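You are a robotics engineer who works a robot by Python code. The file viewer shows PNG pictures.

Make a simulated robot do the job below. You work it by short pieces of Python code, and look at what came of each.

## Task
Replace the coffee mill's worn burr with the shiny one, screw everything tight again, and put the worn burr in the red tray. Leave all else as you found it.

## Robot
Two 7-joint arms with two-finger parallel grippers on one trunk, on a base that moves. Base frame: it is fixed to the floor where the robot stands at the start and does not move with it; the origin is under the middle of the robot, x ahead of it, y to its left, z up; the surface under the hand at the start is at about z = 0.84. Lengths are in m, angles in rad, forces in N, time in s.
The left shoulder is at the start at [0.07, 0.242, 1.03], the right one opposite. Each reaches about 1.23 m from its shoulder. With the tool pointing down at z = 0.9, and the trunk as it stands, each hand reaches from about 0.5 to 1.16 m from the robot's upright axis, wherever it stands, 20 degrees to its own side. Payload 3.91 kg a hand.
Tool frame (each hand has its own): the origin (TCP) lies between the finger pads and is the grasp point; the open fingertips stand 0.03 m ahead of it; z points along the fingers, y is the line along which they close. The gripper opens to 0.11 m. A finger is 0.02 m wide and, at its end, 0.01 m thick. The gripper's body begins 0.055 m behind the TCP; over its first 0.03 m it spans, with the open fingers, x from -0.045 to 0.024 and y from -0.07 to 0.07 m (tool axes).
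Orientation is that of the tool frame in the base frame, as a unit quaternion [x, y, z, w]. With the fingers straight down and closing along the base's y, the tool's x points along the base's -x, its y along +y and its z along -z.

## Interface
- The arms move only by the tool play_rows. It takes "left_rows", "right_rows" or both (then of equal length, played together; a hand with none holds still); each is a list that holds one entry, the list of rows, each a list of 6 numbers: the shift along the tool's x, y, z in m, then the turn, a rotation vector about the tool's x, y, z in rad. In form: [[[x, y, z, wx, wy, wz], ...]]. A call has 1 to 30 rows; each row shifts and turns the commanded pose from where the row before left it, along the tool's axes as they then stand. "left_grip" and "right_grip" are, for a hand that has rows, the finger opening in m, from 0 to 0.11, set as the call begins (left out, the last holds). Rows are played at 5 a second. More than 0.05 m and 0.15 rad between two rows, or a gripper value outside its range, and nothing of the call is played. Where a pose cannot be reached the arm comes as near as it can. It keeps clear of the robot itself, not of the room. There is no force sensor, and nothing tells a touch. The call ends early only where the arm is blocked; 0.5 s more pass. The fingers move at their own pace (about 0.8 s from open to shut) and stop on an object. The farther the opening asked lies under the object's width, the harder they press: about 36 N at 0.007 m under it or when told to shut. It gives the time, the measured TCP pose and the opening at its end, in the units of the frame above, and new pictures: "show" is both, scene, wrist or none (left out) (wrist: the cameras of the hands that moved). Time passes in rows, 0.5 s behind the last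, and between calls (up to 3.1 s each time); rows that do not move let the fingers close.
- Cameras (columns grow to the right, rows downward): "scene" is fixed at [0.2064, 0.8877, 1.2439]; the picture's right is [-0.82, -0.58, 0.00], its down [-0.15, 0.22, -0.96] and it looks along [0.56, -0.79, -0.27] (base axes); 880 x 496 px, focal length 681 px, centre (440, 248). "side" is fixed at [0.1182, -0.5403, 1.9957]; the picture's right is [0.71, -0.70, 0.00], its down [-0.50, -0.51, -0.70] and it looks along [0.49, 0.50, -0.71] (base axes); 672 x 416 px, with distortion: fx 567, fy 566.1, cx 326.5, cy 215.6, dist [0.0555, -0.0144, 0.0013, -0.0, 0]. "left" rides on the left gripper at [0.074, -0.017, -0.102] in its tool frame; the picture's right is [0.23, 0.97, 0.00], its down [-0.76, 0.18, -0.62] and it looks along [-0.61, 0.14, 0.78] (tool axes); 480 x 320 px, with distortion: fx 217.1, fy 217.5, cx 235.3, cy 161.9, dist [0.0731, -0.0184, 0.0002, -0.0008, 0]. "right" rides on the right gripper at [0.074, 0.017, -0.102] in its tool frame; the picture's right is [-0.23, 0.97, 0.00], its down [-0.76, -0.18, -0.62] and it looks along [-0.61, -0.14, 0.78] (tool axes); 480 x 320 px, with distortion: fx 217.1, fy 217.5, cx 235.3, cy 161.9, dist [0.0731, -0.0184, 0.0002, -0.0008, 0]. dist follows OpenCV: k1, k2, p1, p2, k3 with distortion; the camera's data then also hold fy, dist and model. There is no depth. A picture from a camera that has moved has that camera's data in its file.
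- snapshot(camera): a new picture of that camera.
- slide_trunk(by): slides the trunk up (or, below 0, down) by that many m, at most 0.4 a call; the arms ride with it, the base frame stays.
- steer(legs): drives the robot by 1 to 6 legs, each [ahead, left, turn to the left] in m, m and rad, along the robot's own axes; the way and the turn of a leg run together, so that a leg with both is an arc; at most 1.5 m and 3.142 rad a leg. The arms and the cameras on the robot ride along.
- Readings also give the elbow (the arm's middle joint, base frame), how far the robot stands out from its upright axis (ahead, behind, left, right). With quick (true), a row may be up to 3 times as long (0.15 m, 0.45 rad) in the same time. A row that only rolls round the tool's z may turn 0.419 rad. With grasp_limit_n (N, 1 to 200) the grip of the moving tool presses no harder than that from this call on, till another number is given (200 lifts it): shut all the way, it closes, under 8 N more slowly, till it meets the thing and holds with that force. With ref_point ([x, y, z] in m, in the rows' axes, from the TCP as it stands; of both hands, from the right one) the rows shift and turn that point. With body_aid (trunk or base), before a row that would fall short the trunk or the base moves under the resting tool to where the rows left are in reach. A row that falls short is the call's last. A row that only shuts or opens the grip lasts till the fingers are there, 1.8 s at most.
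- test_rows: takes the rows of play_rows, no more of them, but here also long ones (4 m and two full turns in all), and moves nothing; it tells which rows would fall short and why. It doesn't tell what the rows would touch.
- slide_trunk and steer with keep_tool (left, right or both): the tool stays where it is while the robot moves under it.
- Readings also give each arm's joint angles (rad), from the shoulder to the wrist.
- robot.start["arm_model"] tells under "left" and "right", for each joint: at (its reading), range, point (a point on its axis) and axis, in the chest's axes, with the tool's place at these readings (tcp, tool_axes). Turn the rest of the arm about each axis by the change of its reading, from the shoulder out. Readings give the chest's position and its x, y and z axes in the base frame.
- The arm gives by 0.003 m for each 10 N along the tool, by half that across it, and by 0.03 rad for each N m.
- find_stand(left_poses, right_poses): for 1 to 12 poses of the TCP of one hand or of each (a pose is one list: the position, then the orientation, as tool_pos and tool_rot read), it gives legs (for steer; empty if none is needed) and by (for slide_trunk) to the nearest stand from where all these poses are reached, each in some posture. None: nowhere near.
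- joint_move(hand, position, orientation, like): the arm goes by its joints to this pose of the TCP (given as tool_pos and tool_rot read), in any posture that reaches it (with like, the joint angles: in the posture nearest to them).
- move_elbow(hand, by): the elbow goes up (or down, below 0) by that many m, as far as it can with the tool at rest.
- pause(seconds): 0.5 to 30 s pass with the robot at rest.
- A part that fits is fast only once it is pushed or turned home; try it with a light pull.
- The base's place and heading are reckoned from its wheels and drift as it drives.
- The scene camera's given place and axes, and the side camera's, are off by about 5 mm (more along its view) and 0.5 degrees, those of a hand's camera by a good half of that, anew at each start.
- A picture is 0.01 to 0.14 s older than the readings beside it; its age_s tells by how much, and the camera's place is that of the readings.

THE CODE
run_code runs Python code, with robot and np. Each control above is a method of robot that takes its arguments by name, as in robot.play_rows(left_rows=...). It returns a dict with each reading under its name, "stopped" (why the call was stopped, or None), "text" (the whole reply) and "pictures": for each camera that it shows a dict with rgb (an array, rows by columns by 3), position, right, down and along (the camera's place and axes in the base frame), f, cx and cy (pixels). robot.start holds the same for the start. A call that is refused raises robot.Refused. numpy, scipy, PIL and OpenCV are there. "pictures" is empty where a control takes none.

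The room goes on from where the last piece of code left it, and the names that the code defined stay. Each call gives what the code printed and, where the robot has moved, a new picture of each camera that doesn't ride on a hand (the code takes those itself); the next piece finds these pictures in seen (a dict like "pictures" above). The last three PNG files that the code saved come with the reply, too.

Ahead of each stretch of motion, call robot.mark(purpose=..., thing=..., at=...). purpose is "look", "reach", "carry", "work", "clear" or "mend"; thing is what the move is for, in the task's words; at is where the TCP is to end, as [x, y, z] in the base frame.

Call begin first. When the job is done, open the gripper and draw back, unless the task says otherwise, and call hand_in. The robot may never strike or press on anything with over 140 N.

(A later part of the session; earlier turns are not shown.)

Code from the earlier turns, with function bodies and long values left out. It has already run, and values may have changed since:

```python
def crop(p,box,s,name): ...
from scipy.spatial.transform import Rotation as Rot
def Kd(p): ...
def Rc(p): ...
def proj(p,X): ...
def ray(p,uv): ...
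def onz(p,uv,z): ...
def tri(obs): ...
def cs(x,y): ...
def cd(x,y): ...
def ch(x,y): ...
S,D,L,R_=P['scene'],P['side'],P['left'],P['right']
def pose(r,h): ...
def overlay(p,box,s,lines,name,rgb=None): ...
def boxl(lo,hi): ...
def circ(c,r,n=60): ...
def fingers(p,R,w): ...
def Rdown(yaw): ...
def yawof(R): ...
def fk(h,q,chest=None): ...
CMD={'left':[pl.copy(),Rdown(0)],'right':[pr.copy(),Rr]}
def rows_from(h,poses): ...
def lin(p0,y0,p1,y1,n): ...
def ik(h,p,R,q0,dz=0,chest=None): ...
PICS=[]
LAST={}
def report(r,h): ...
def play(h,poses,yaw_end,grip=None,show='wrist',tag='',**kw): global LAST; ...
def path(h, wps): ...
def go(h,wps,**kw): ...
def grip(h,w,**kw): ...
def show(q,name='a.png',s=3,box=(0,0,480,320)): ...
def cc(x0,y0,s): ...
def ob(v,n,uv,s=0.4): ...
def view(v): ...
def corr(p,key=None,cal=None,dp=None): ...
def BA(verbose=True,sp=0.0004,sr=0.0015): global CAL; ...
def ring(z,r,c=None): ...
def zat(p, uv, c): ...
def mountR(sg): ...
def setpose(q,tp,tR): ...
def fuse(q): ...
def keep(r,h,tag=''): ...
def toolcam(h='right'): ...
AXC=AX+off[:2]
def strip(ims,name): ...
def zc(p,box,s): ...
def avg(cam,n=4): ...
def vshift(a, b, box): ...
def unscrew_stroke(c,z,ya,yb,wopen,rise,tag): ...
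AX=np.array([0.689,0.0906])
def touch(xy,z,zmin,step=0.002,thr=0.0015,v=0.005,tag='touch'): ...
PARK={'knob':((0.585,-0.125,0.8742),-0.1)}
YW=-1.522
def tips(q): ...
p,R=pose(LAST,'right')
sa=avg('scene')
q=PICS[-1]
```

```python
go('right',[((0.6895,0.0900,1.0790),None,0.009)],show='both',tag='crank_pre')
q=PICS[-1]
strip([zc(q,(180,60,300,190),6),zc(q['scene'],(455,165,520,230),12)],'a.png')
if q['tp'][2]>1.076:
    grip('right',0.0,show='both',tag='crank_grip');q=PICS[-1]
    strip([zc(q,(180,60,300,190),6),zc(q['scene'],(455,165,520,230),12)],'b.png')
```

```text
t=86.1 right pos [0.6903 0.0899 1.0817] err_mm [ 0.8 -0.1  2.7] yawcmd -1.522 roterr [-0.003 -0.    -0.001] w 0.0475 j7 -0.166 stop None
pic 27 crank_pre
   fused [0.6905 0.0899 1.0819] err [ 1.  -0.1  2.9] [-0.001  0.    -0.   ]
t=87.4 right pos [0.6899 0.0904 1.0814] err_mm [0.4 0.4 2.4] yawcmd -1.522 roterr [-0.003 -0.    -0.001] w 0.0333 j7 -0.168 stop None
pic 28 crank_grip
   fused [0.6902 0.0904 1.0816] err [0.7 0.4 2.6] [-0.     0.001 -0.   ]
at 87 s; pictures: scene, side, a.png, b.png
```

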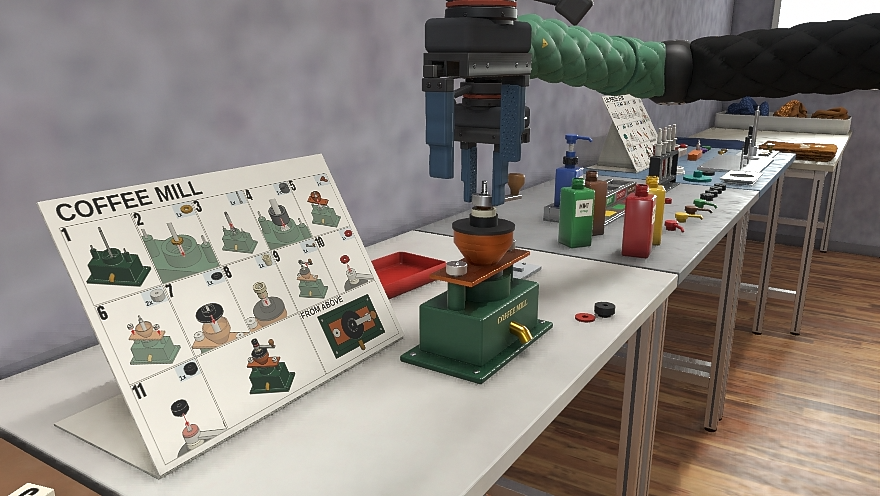

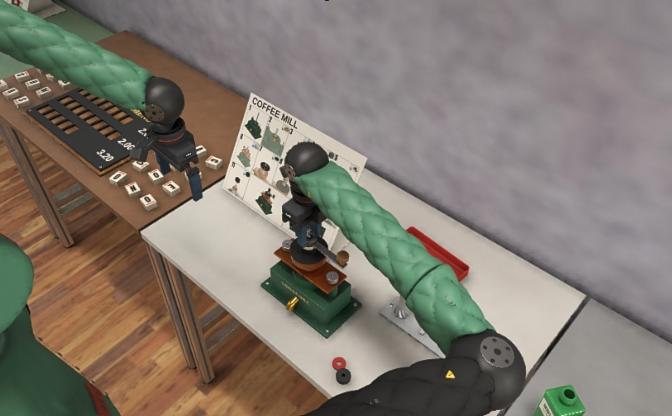

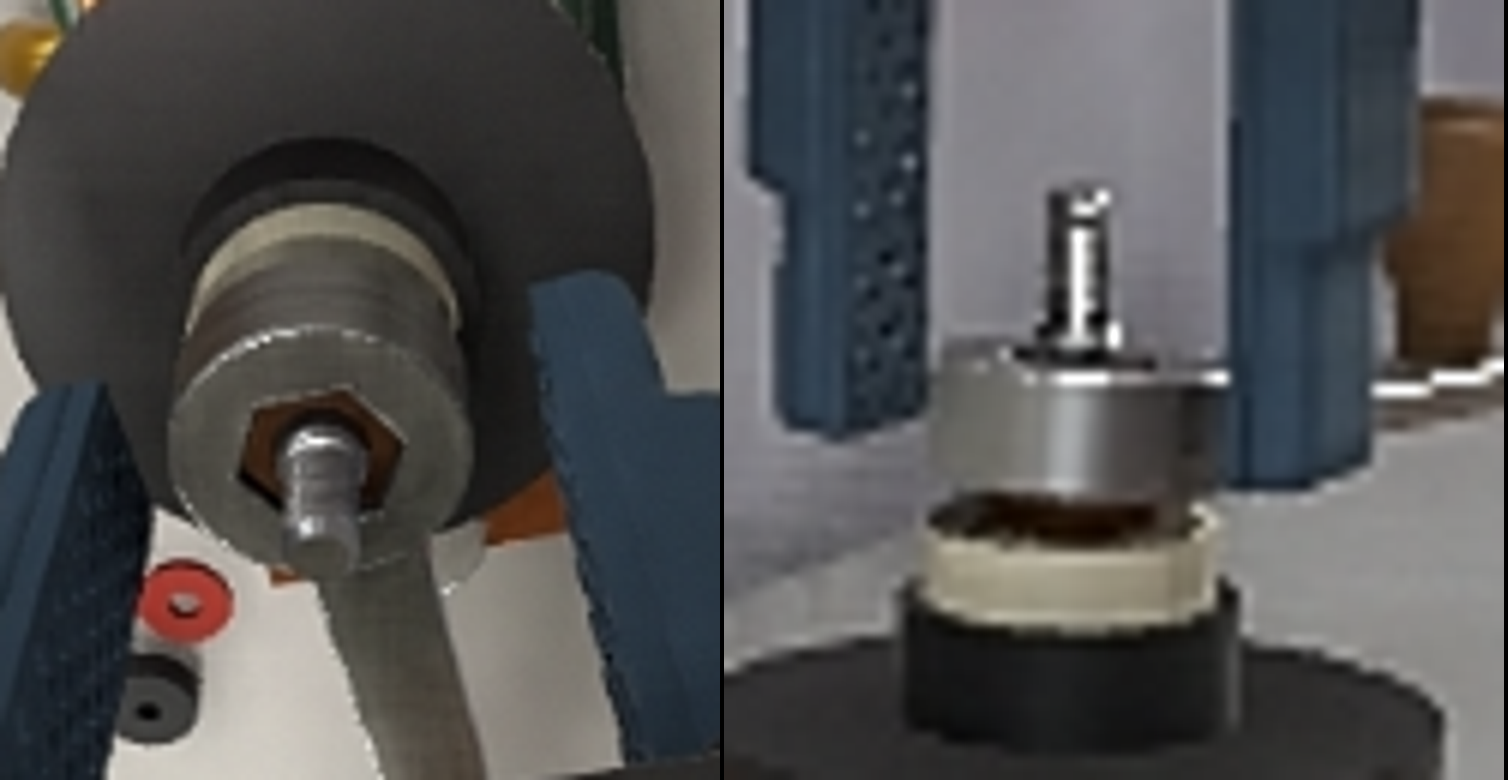

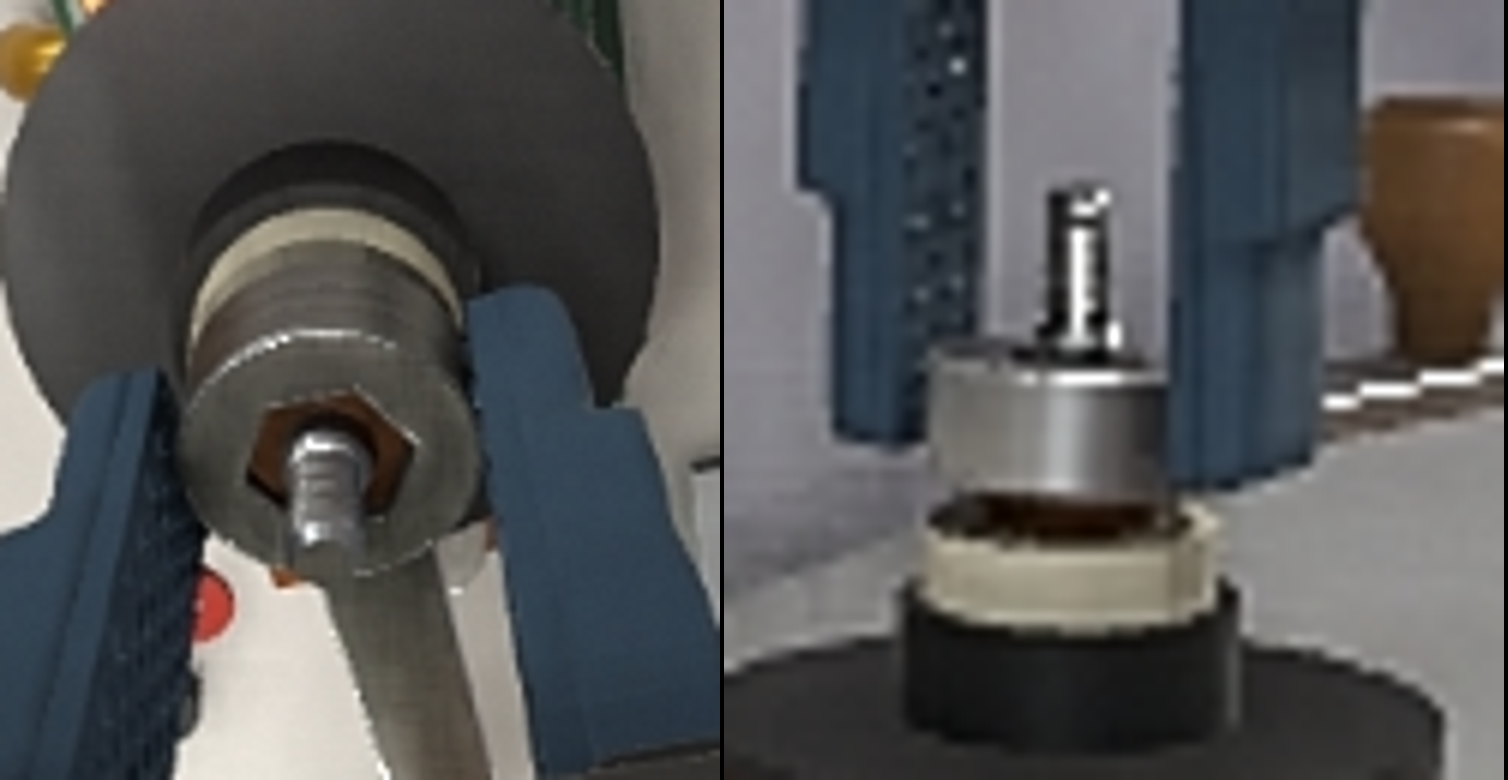

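```python
CMD['right'][0]=CMD['right'][0]+np.array([0.0005,0.0002,0.0025])
robot.mark(purpose='carry',thing='crank, to the table',at=[0.70,-0.25,0.875])
go('right',[((0.6895,0.0902,1.10),None,0.005)],show='both',tag='crank_lift')
q=PICS[-1]
strip([zc(q,(180,60,300,190),6),zc(q['scene'],(455,155,535,220),12)],'b.png')
```

```text
t=88.5 right pos [0.6899 0.0897 1.0997] err_mm [ 0.4 -0.5 -0.3] yawcmd -1.522 roterr [ 0.     0.    -0.001] w 0.0333 j7 -0.162 stop None
pic 29 crank_lift
   fused [0.6898 0.0902 1.1   ] err [ 0.3  0.  -0. ] [ 0.001 -0.    -0.001]
at 89 s; pictures: scene, side, b.png
```

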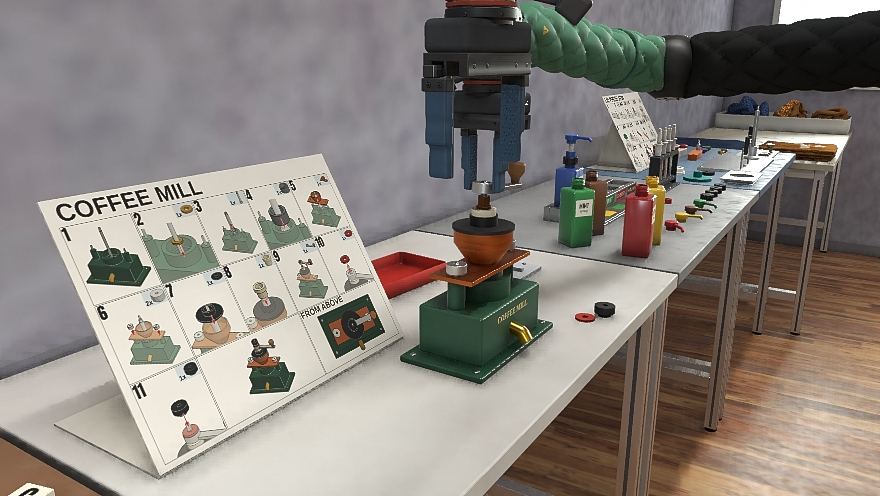

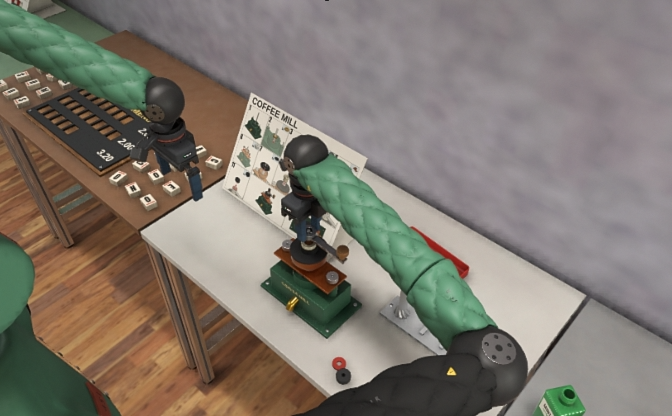

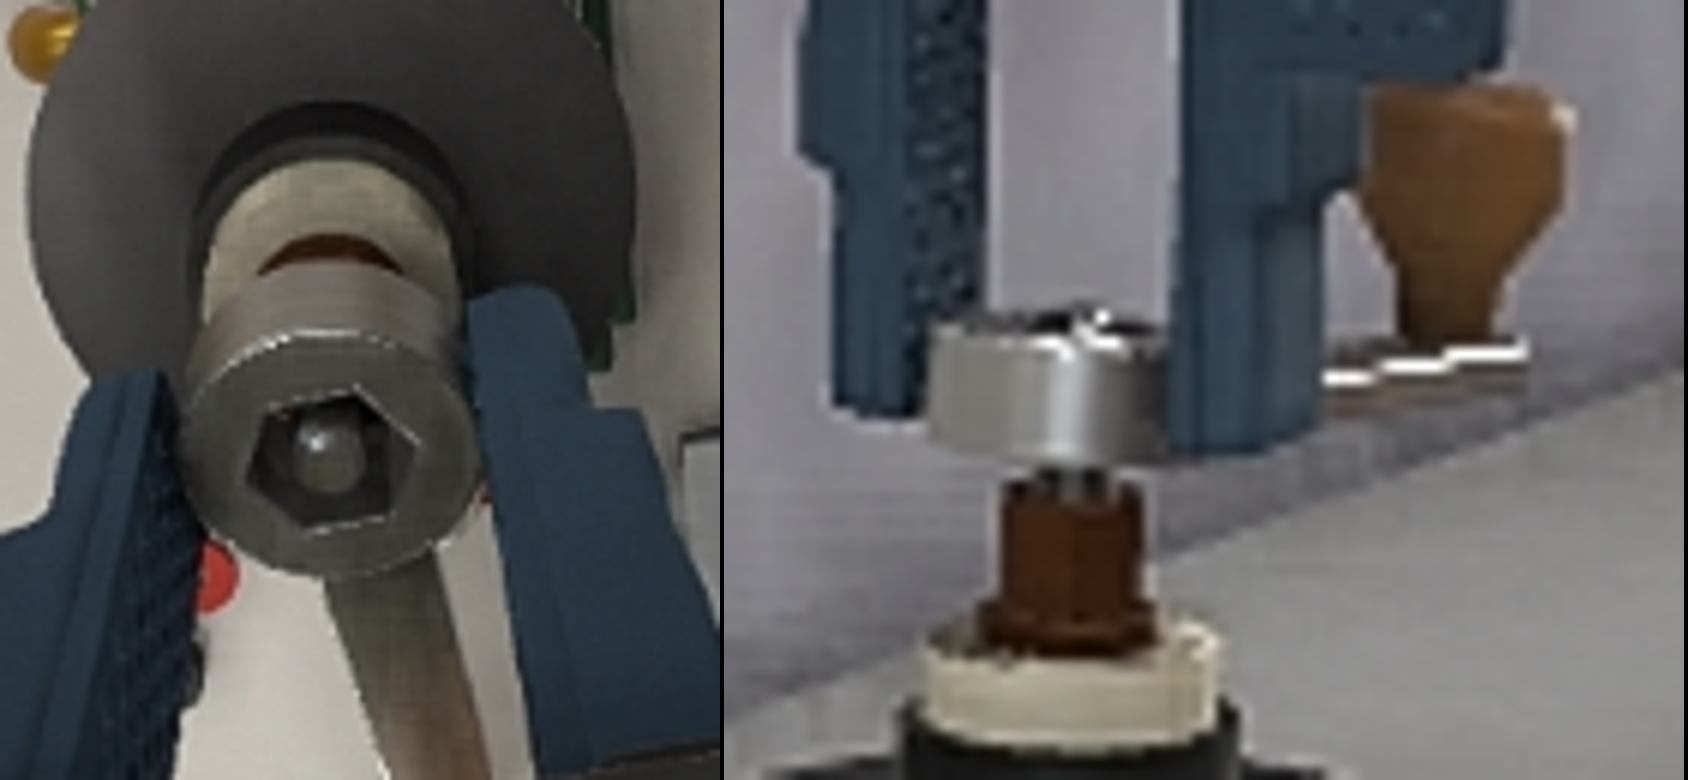

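```python
go('right',[((0.6895,0.0902,1.122),None,0.011),((0.6895,0.0902,1.137),None,0.015),((0.695,-0.03,1.135),None,0.03),((0.70,-0.2,1.0),None),((0.70,-0.245,0.94),None,0.03),((0.70,-0.245,0.892),None,0.016)],show='both',tag='crank_hover')
q=PICS[-1];show(q,'a.png',6,(150,50,330,200));crop(q['scene'],(530,220,630,310),11,'b.png')
```

```text
t=93.8 right pos [ 0.7002 -0.2444  0.8894] err_mm [ 0.2  0.6 -2.6] yawcmd -1.522 roterr [ 0.006  0.    -0.001] w 0.0333 j7 -0.592 stop None
pic 30 crank_hover
   fused [ 0.7001 -0.2443  0.8897] err [ 0.1  0.7 -2.3] [ 0.004 -0.    -0.001]
at 94 s; pictures: scene, side, a.png, b.png
```

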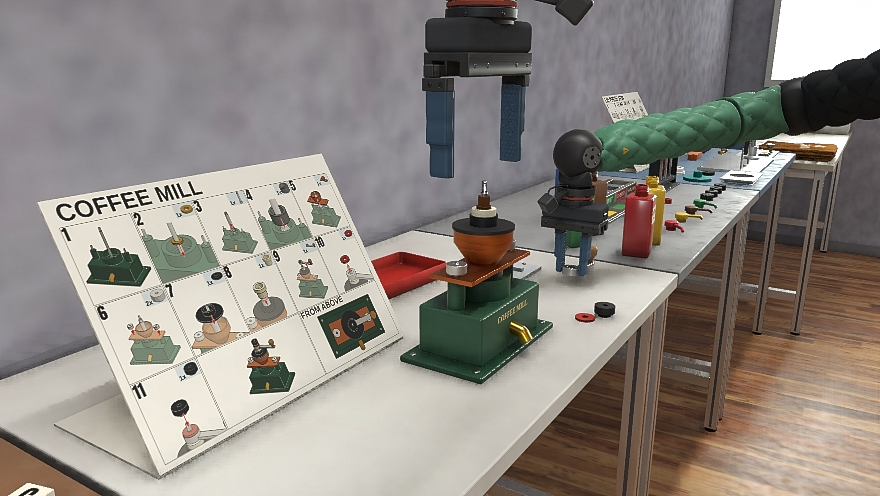

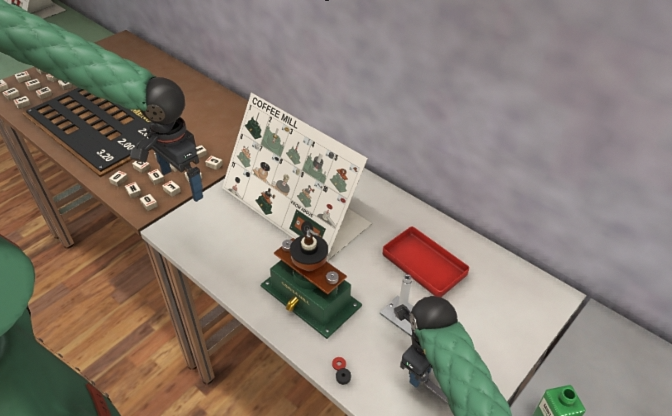

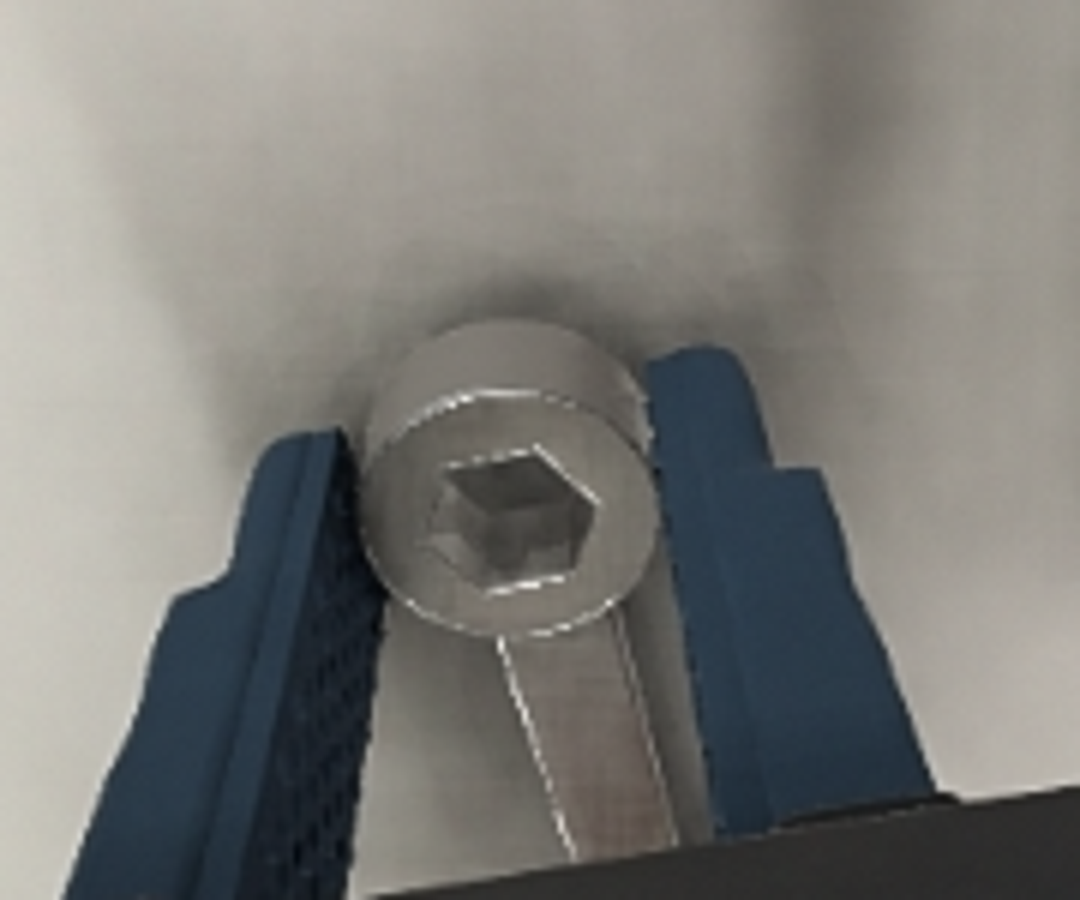

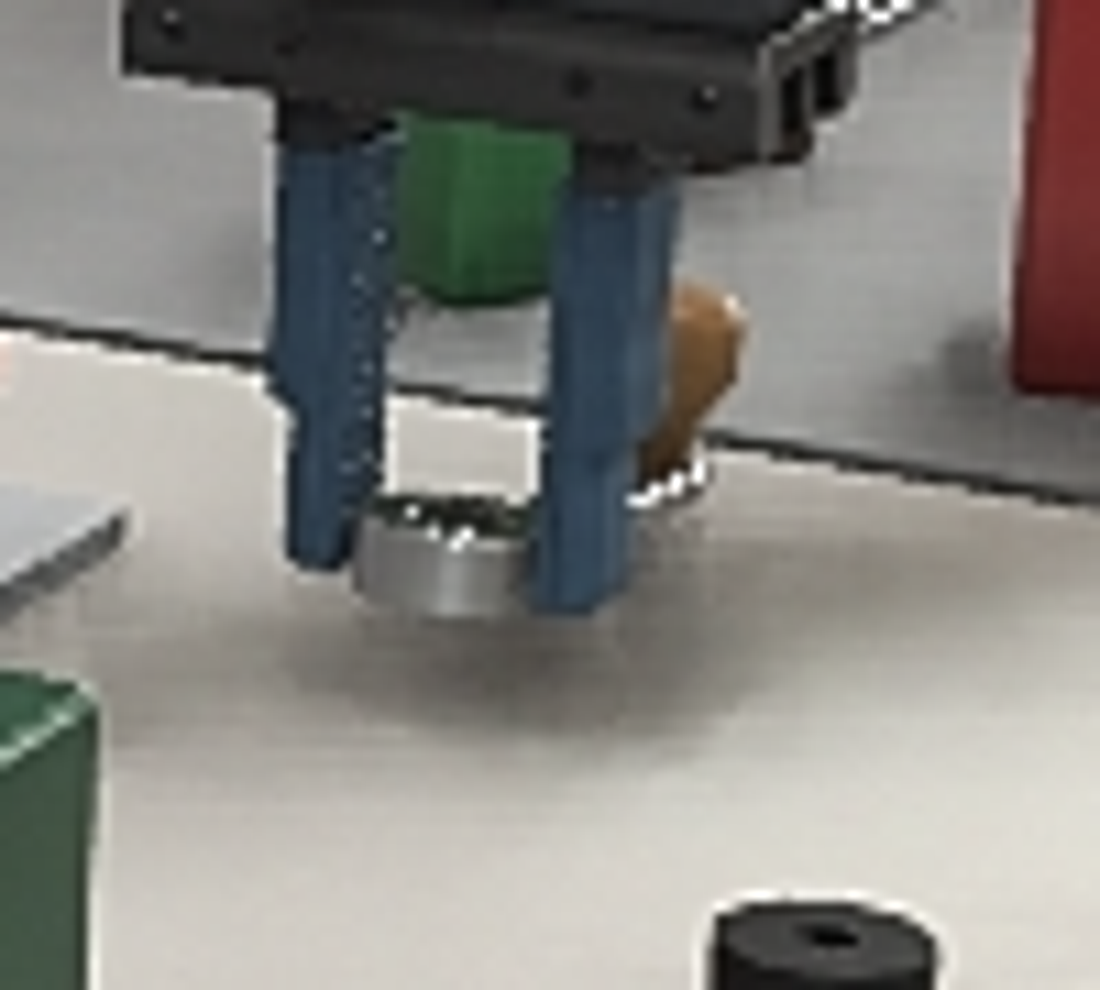

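```python
CMD['right']=[CMD['right'][0]+np.array([0.0,0.0005,-0.0018]),Rot.from_rotvec([0.004,0,0])*CMD['right'][1]]
go('right',[((0.70,-0.245,0.880),None,0.005),((0.70,-0.245,0.873),None,0.0035)],show='both',tag='crank_down')
q=PICS[-1];strip([zc(q,(180,60,300,190),6),zc(q['scene'],(545,240,610,300),12)],'a.png')
```

```text
t=95.2 right pos [ 0.6988 -0.2459  0.8737] err_mm [-1.2 -0.9  0.7] yawcmd -1.522 roterr [-0.007 -0.002 -0.004] w 0.0333 j7 -0.586 stop None
pic 31 crank_down
   fused [ 0.6993 -0.2456  0.8738] err [-0.7 -0.6  0.8] [-0.007 -0.002 -0.002]
at 95 s; pictures: scene, side, a.png
```

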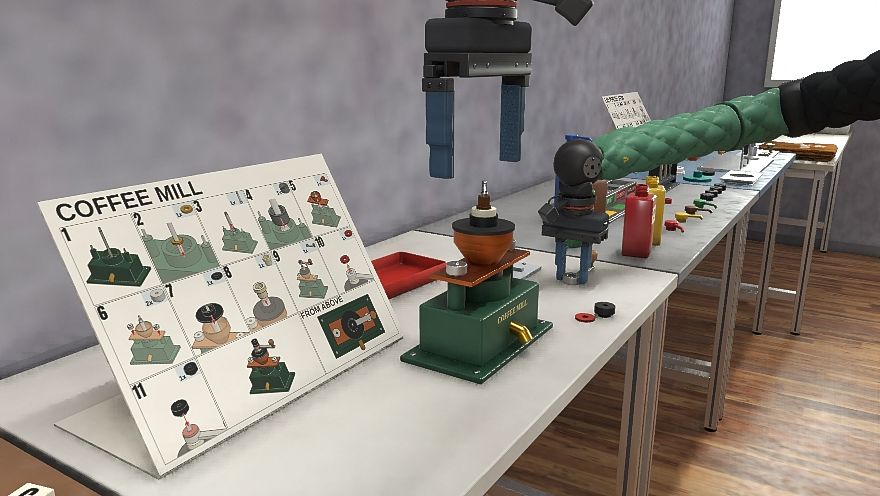

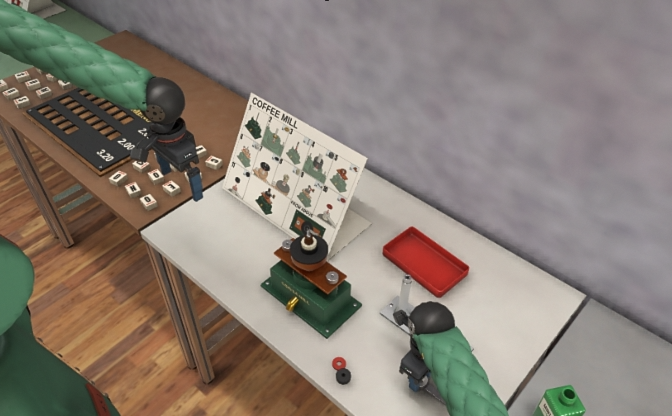

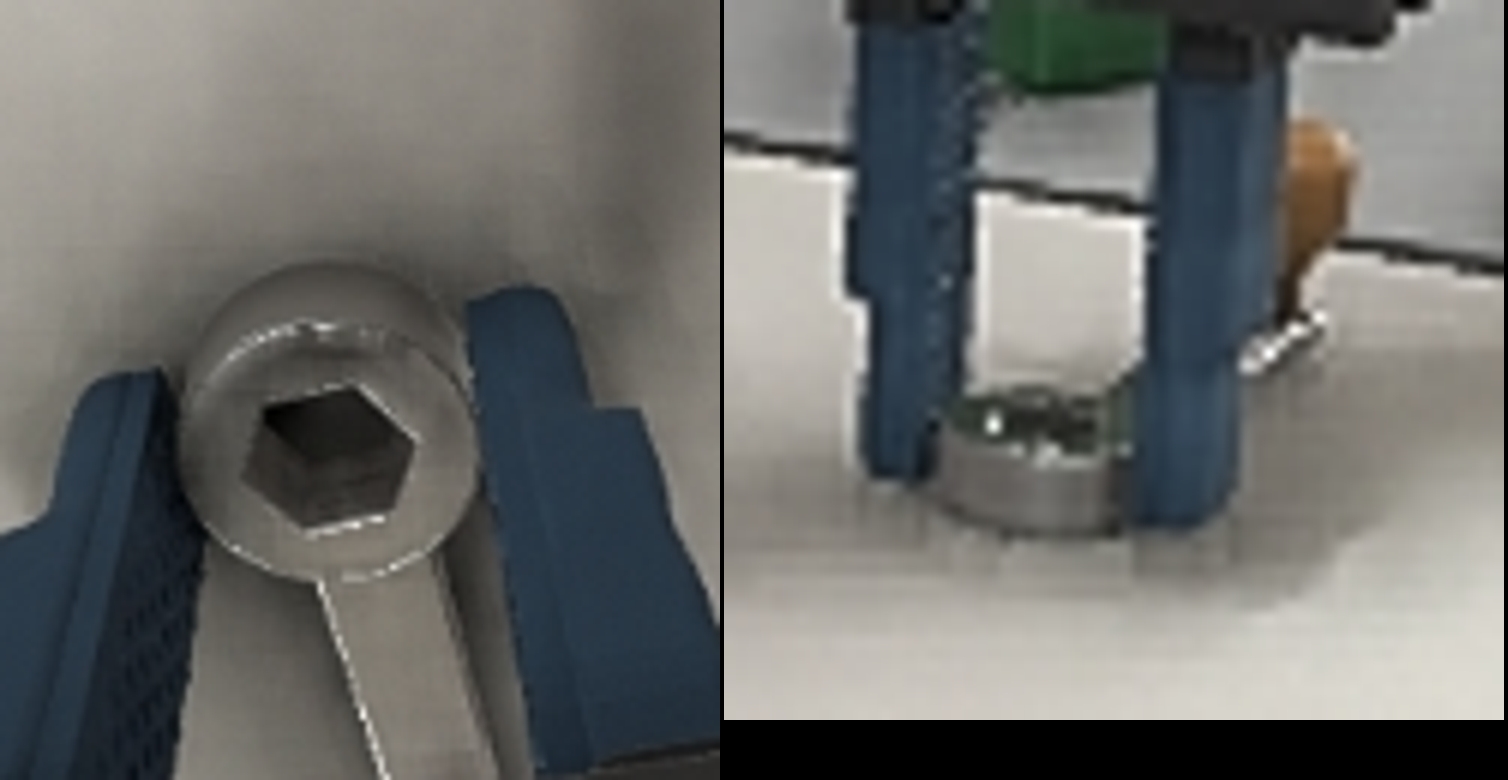

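```python
robot.mark(purpose='clear',thing='crank',at=[0.70,-0.245,0.92])
grip('right',0.048,show='both',tag='crank_released')
PARK['crank']=((0.70,-0.245,0.873),YW)
robot.mark(purpose='reach',thing='cream bushing',at=[*AX,1.0645])
go('right',[((0.70,-0.245,0.905),None,0.016),((0.70,-0.2,1.0),None),((0.695,-0.03,1.125),None),((*AX,1.13),None,0.03),((*AX,1.105),None,0.012)],show='both',tag='bush_above')
q=PICS[-1]
overlay(corr(q),(180,30,300,160),8,[ring(1.042,.017),ring(1.081,.003),ring(1.033,.0195),ring(1.019,.044)],'a.png')
q=PICS[-2];strip([zc(q,(180,60,300,190),6),zc(q['scene'],(545,240,610,300),12)],'b.png')
crop(avg('scene'),(450,168,530,238),14,'c.png')
```

```text
t=95.8 right pos [ 0.6989 -0.2459  0.8724] err_mm [-1.1 -0.9 -0.6] yawcmd -1.522 roterr [-0.002  0.004 -0.001] w 0.0482 j7 -0.592 stop None
pic 32 crank_released
   fused [ 0.699  -0.2457  0.8729] err [-1.  -0.7 -0.1] [-0.001  0.004 -0.001]
t=101.2 right pos [0.6886 0.091  1.1023] err_mm [-0.4  0.4 -2.7] yawcmd -1.522 roterr [-0.002  0.004 -0.001] w 0.0482 j7 -0.161 stop None
pic 33 bush_above
   fused [0.6889 0.0909 1.1036] err [-0.1  0.3 -1.4] [-0.001  0.004 -0.   ]
at 101 s; pictures: scene, side, a.png, b.png, c.png
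```

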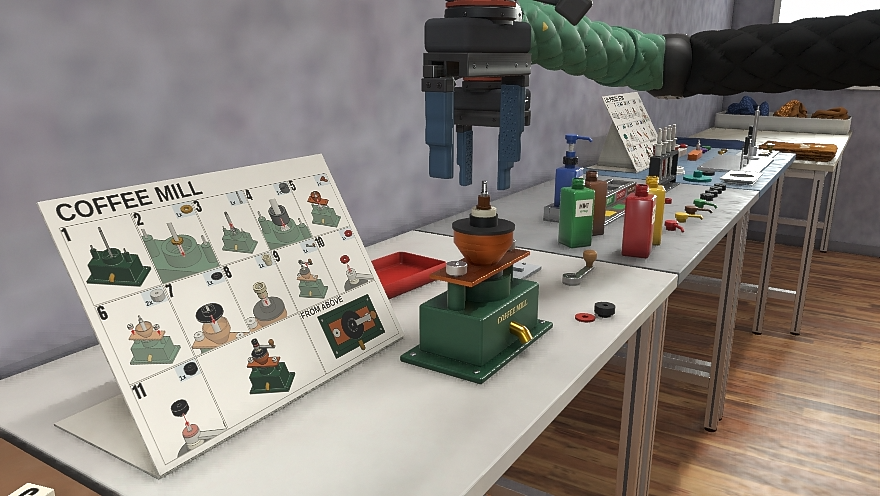

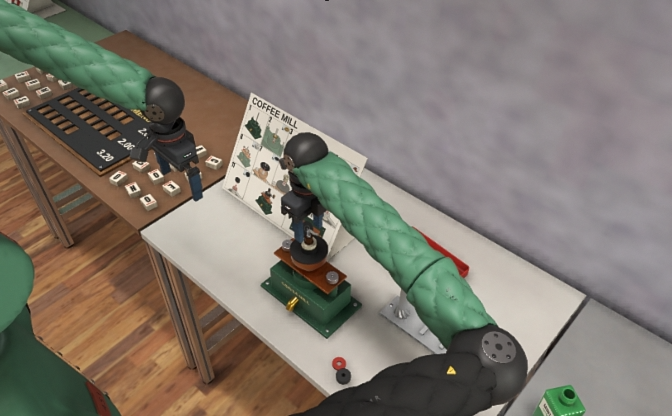

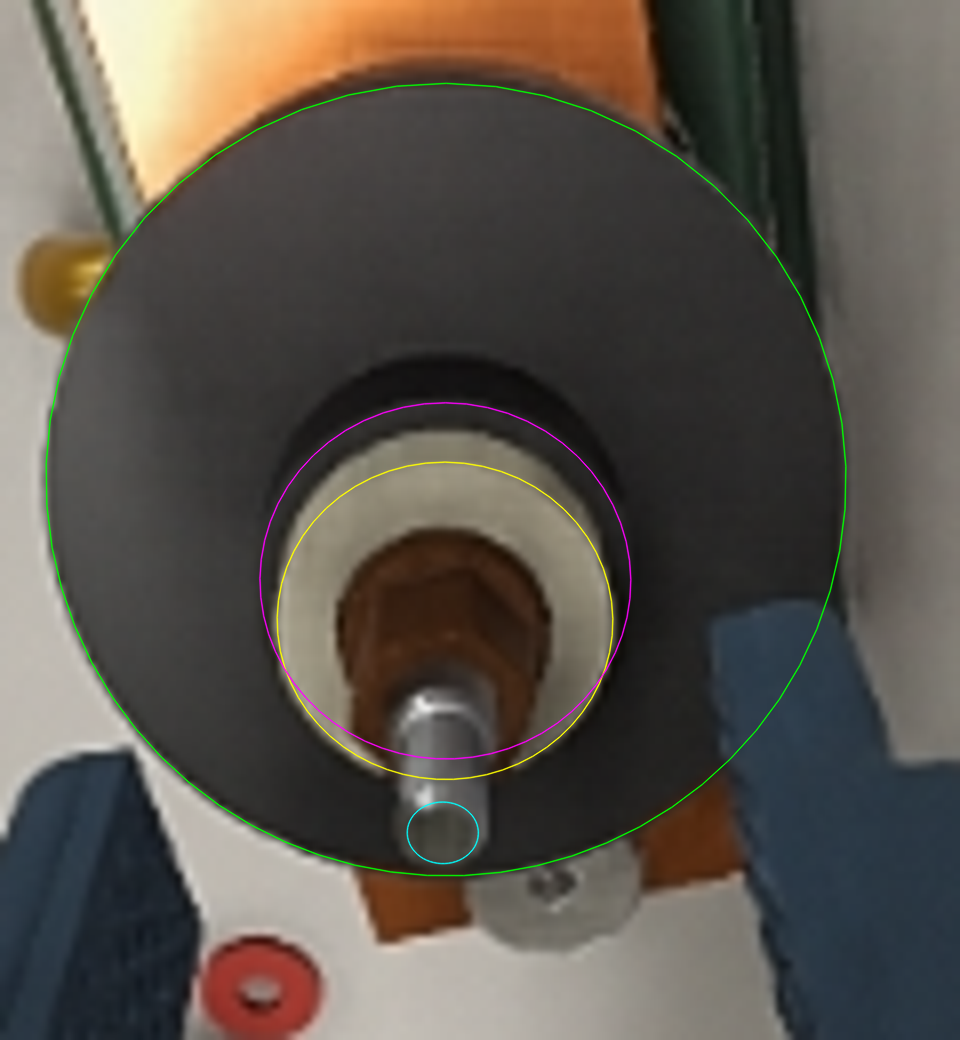

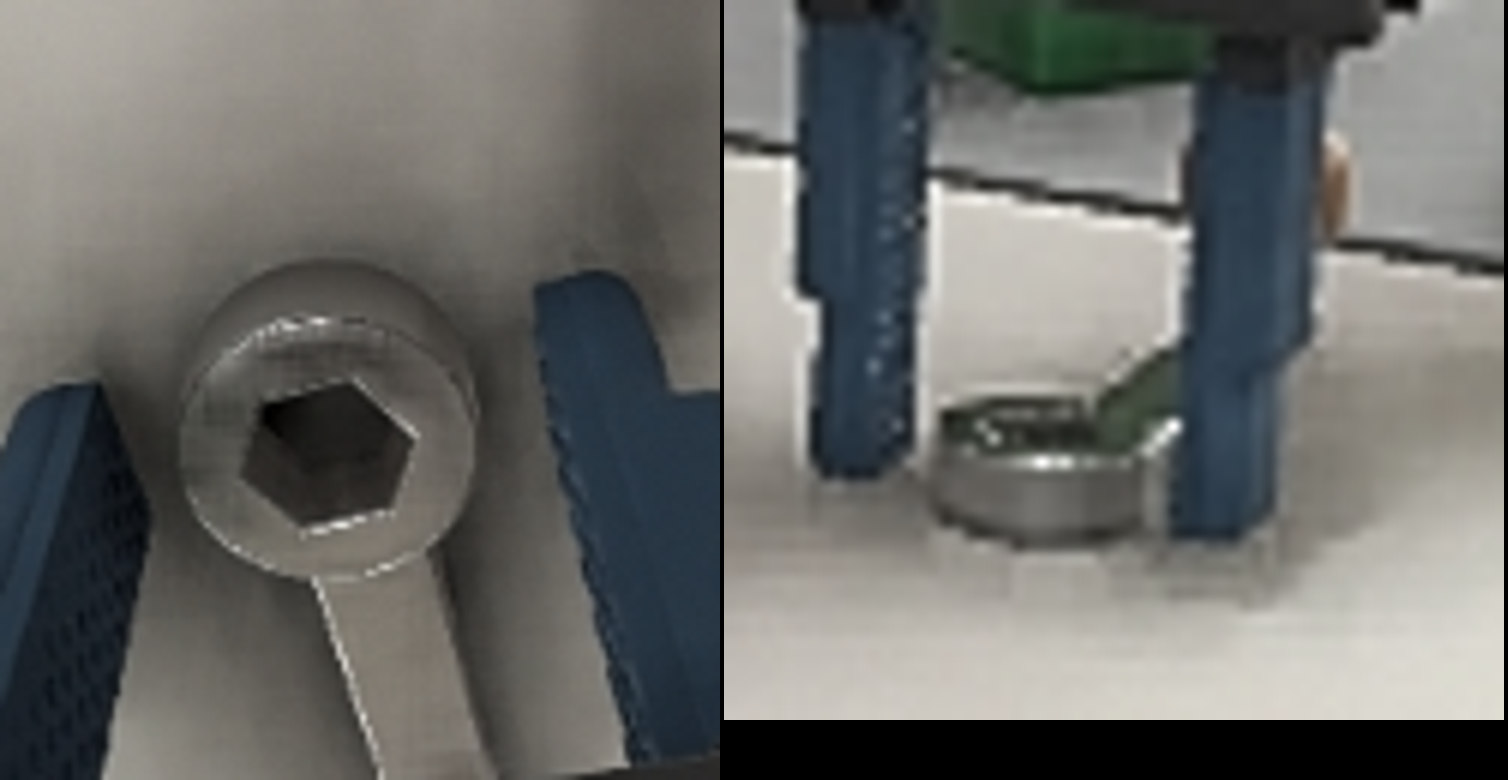

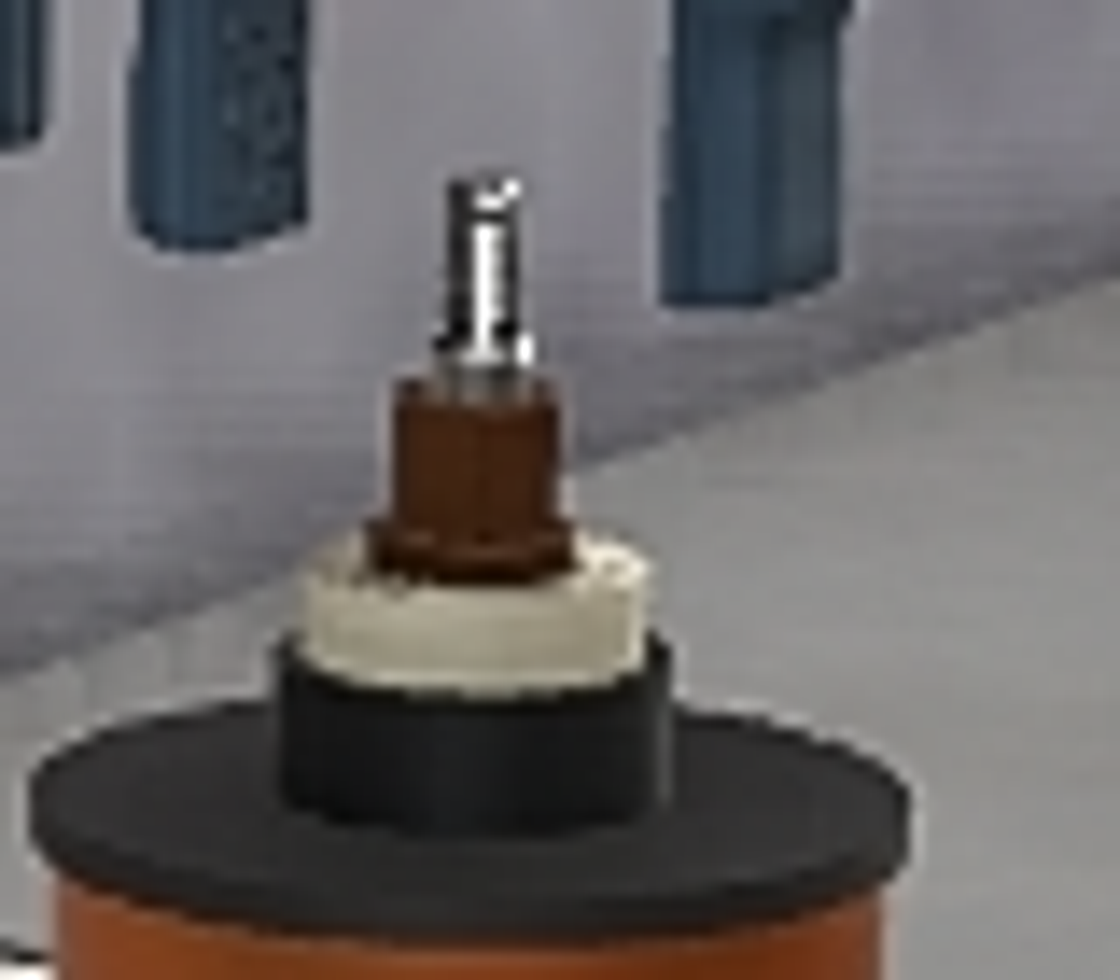

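```python
def err(q=None):
    q=q or PICS[-1];return q['tp']-q['cmd'][0]
def duo(q,name,sbox=(455,165,520,235),wbox=(180,60,300,190)):
    strip([zc(q,wbox,6),zc(q['scene'],sbox,11)],name)
go('right',[((*AX,1.0663),None,0.009)],show='both',tag='bush_pre')
duo(PICS[-1],'a.png',(455,175,520,245))
```

```text
t=102.6 right pos [0.6894 0.0913 1.0665] err_mm [0.4 0.7 0.2] yawcmd -1.522 roterr [-0.002  0.004 -0.001] w 0.0482 j7 -0.166 stop None
pic 34 bush_pre
   fused [0.6893 0.0912 1.0667] err [0.3 0.6 0.4] [-0.001  0.004 -0.002]
at 103 s; pictures: scene, side, a.png
```

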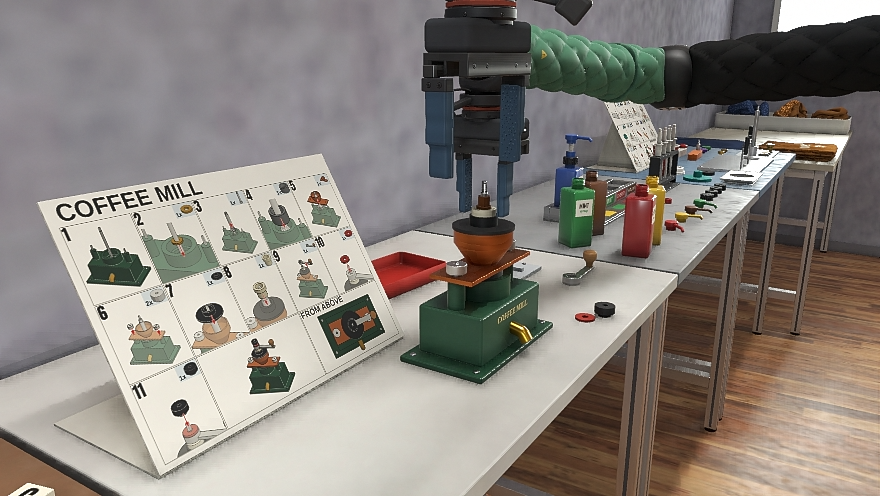

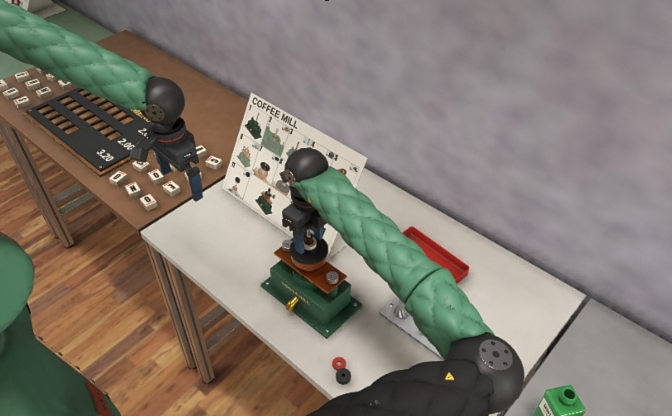

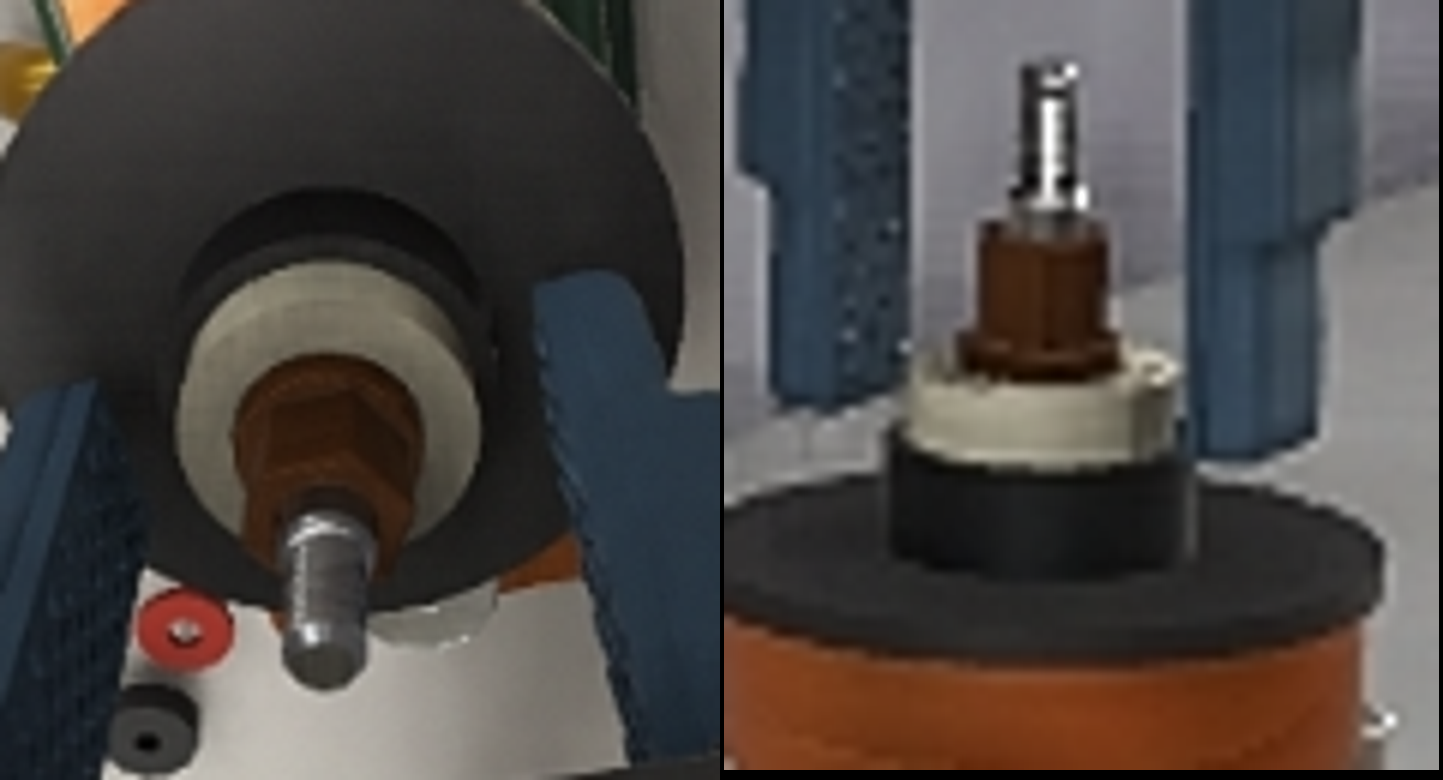

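```python
grip('right',0.0,grasp_limit_n=20,show='both',tag='bush_grip')
robot.mark(purpose='carry',thing='cream bushing, to the table',at=[0.585,-0.19,0.89])
go('right',[((*AX,1.078),None,0.004)],show='both',tag='bush_lift')
duo(PICS[-2],'a.png',(455,175,520,245));duo(PICS[-1],'b.png',(455,175,520,245))
```

```text
t=104.0 right pos [0.6894 0.0912 1.0665] err_mm [0.4 0.6 0.2] yawcmd -1.522 roterr [-0.003  0.003 -0.001] w 0.033 j7 -0.166 stop None
pic 35 bush_grip
   fused [0.6892 0.091  1.0667] err [0.2 0.4 0.4] [-0.003  0.003 -0.001]
t=104.9 right pos [0.688  0.0906 1.0784] err_mm [-1.   0.   0.4] yawcmd -1.522 roterr [-0.004  0.001 -0.001] w 0.033 j7 -0.162 stop None
pic 36 bush_lift
   fused [0.6883 0.0901 1.0784] err [-0.7 -0.5  0.4] [-0.003  0.002 -0.001]
at 105 s; pictures: scene, side, a.png, b.png
```

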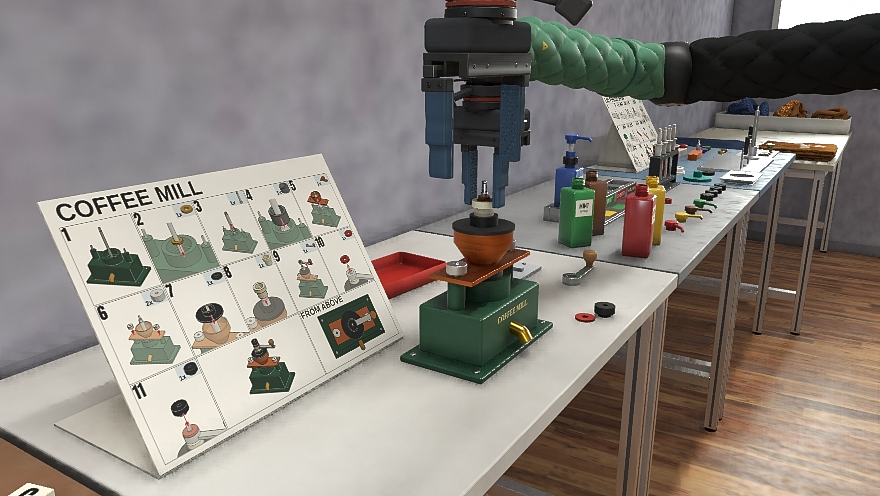

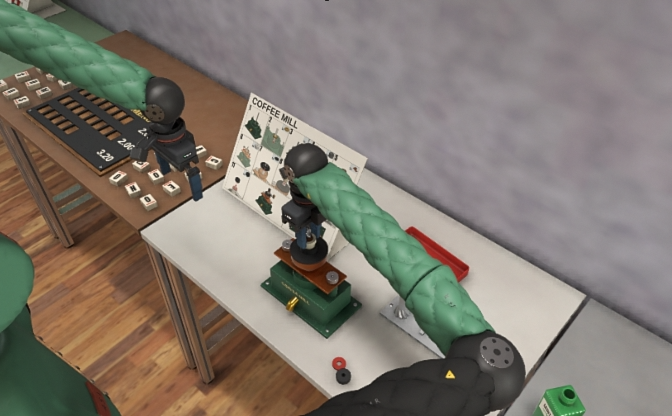

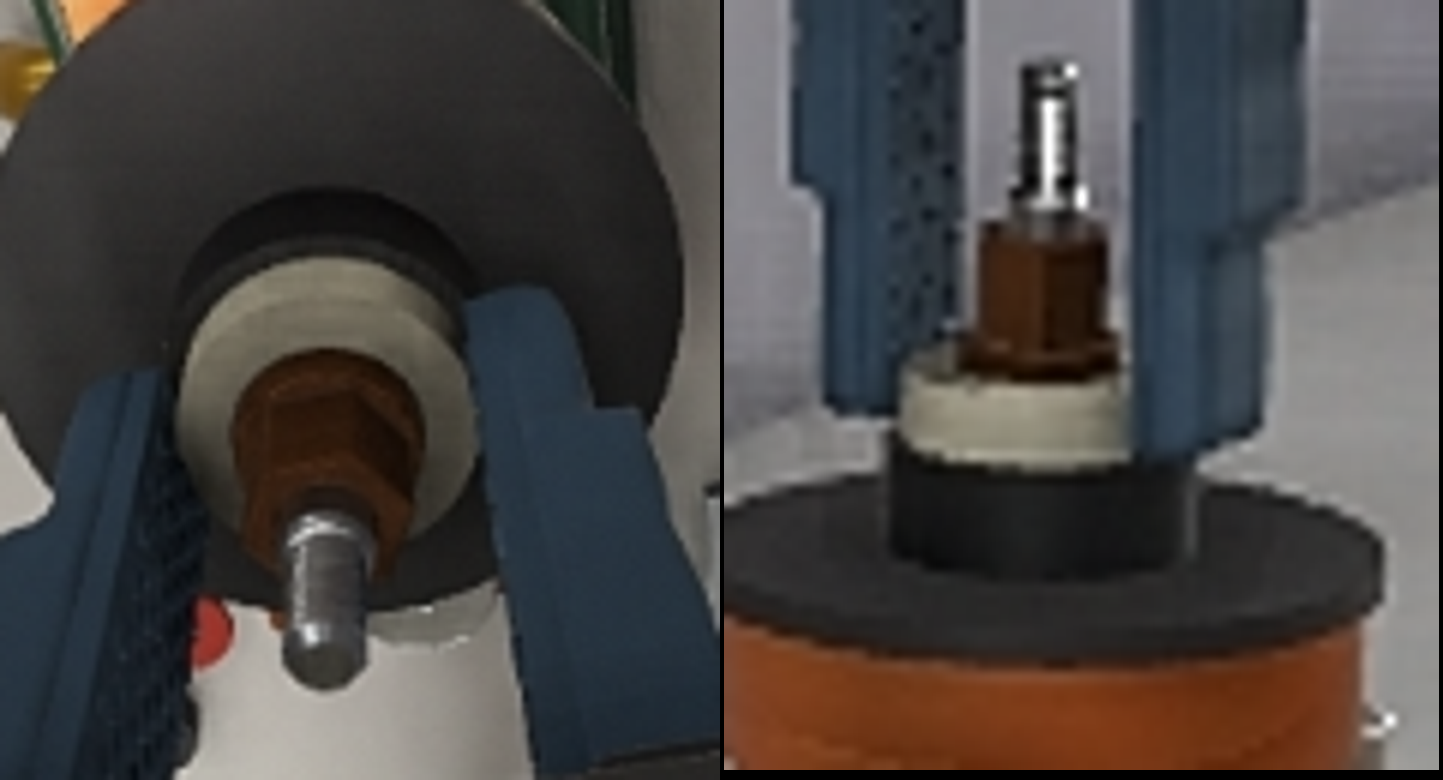

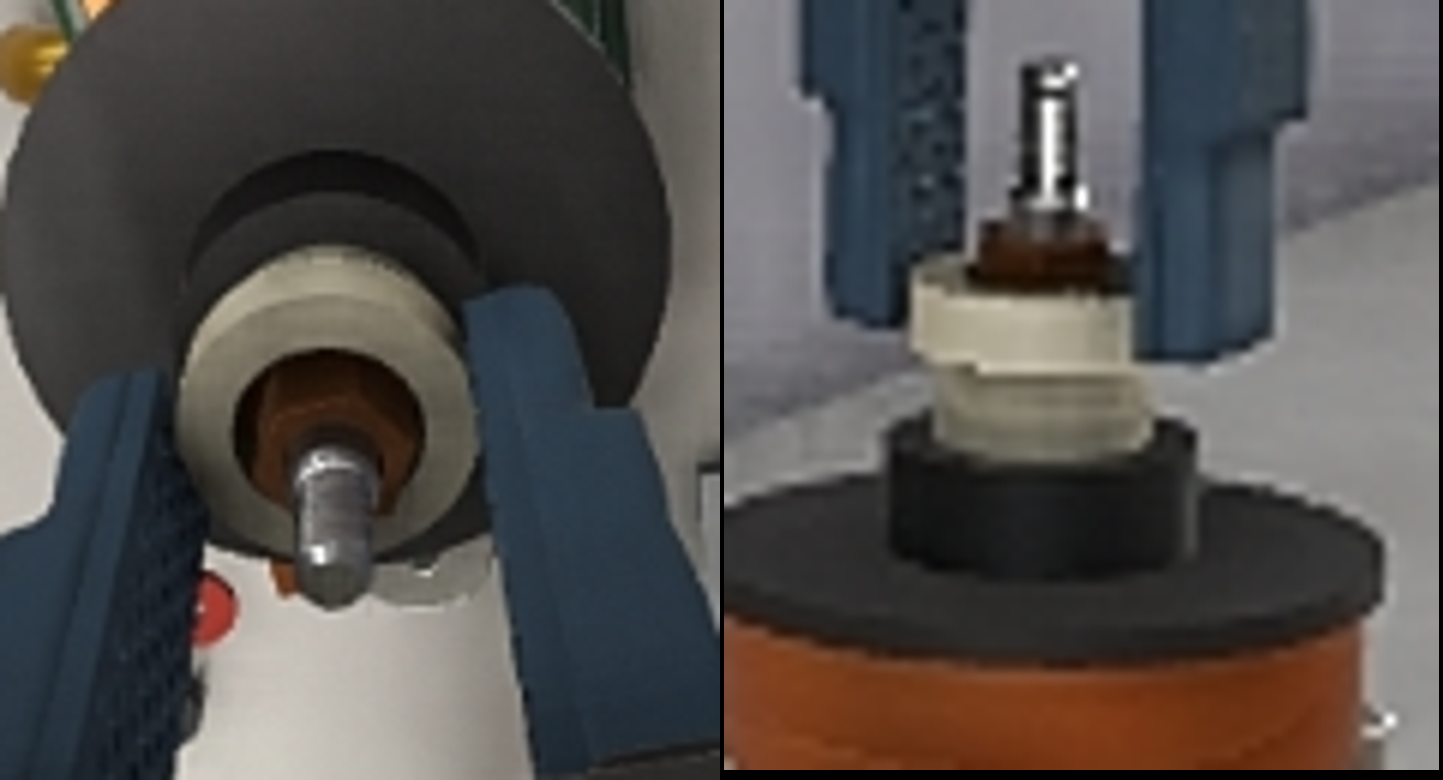

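```python
go('right',[((*AX,1.11),None,0.008),((*AX,1.152),None,0.015)],show='both',tag='bush_up')
duo(PICS[-1],'a.png',(455,140,520,235))
q=PICS[-1];overlay(corr(S),(455,140,520,235),12,tips(q)+[ring(q['tp'][2]-0.0247,.017),ring(q['tp'][2]-0.0337,.017),ring(q['tp'][2]-0.0517,.014)],'b.png',avg('scene')['rgb'])
```

```text
t=106.8 right pos [0.6872 0.0906 1.1511] err_mm [-1.8  0.  -0.9] yawcmd -1.522 roterr [-0.003  0.003 -0.001] w 0.033 j7 -0.154 stop None
pic 37 bush_up
   fused [0.687  0.0904 1.1512] err [-2.  -0.2 -0.8] [-0.002  0.003 -0.002]
at 107 s; pictures: scene, side, a.png, b.png
```

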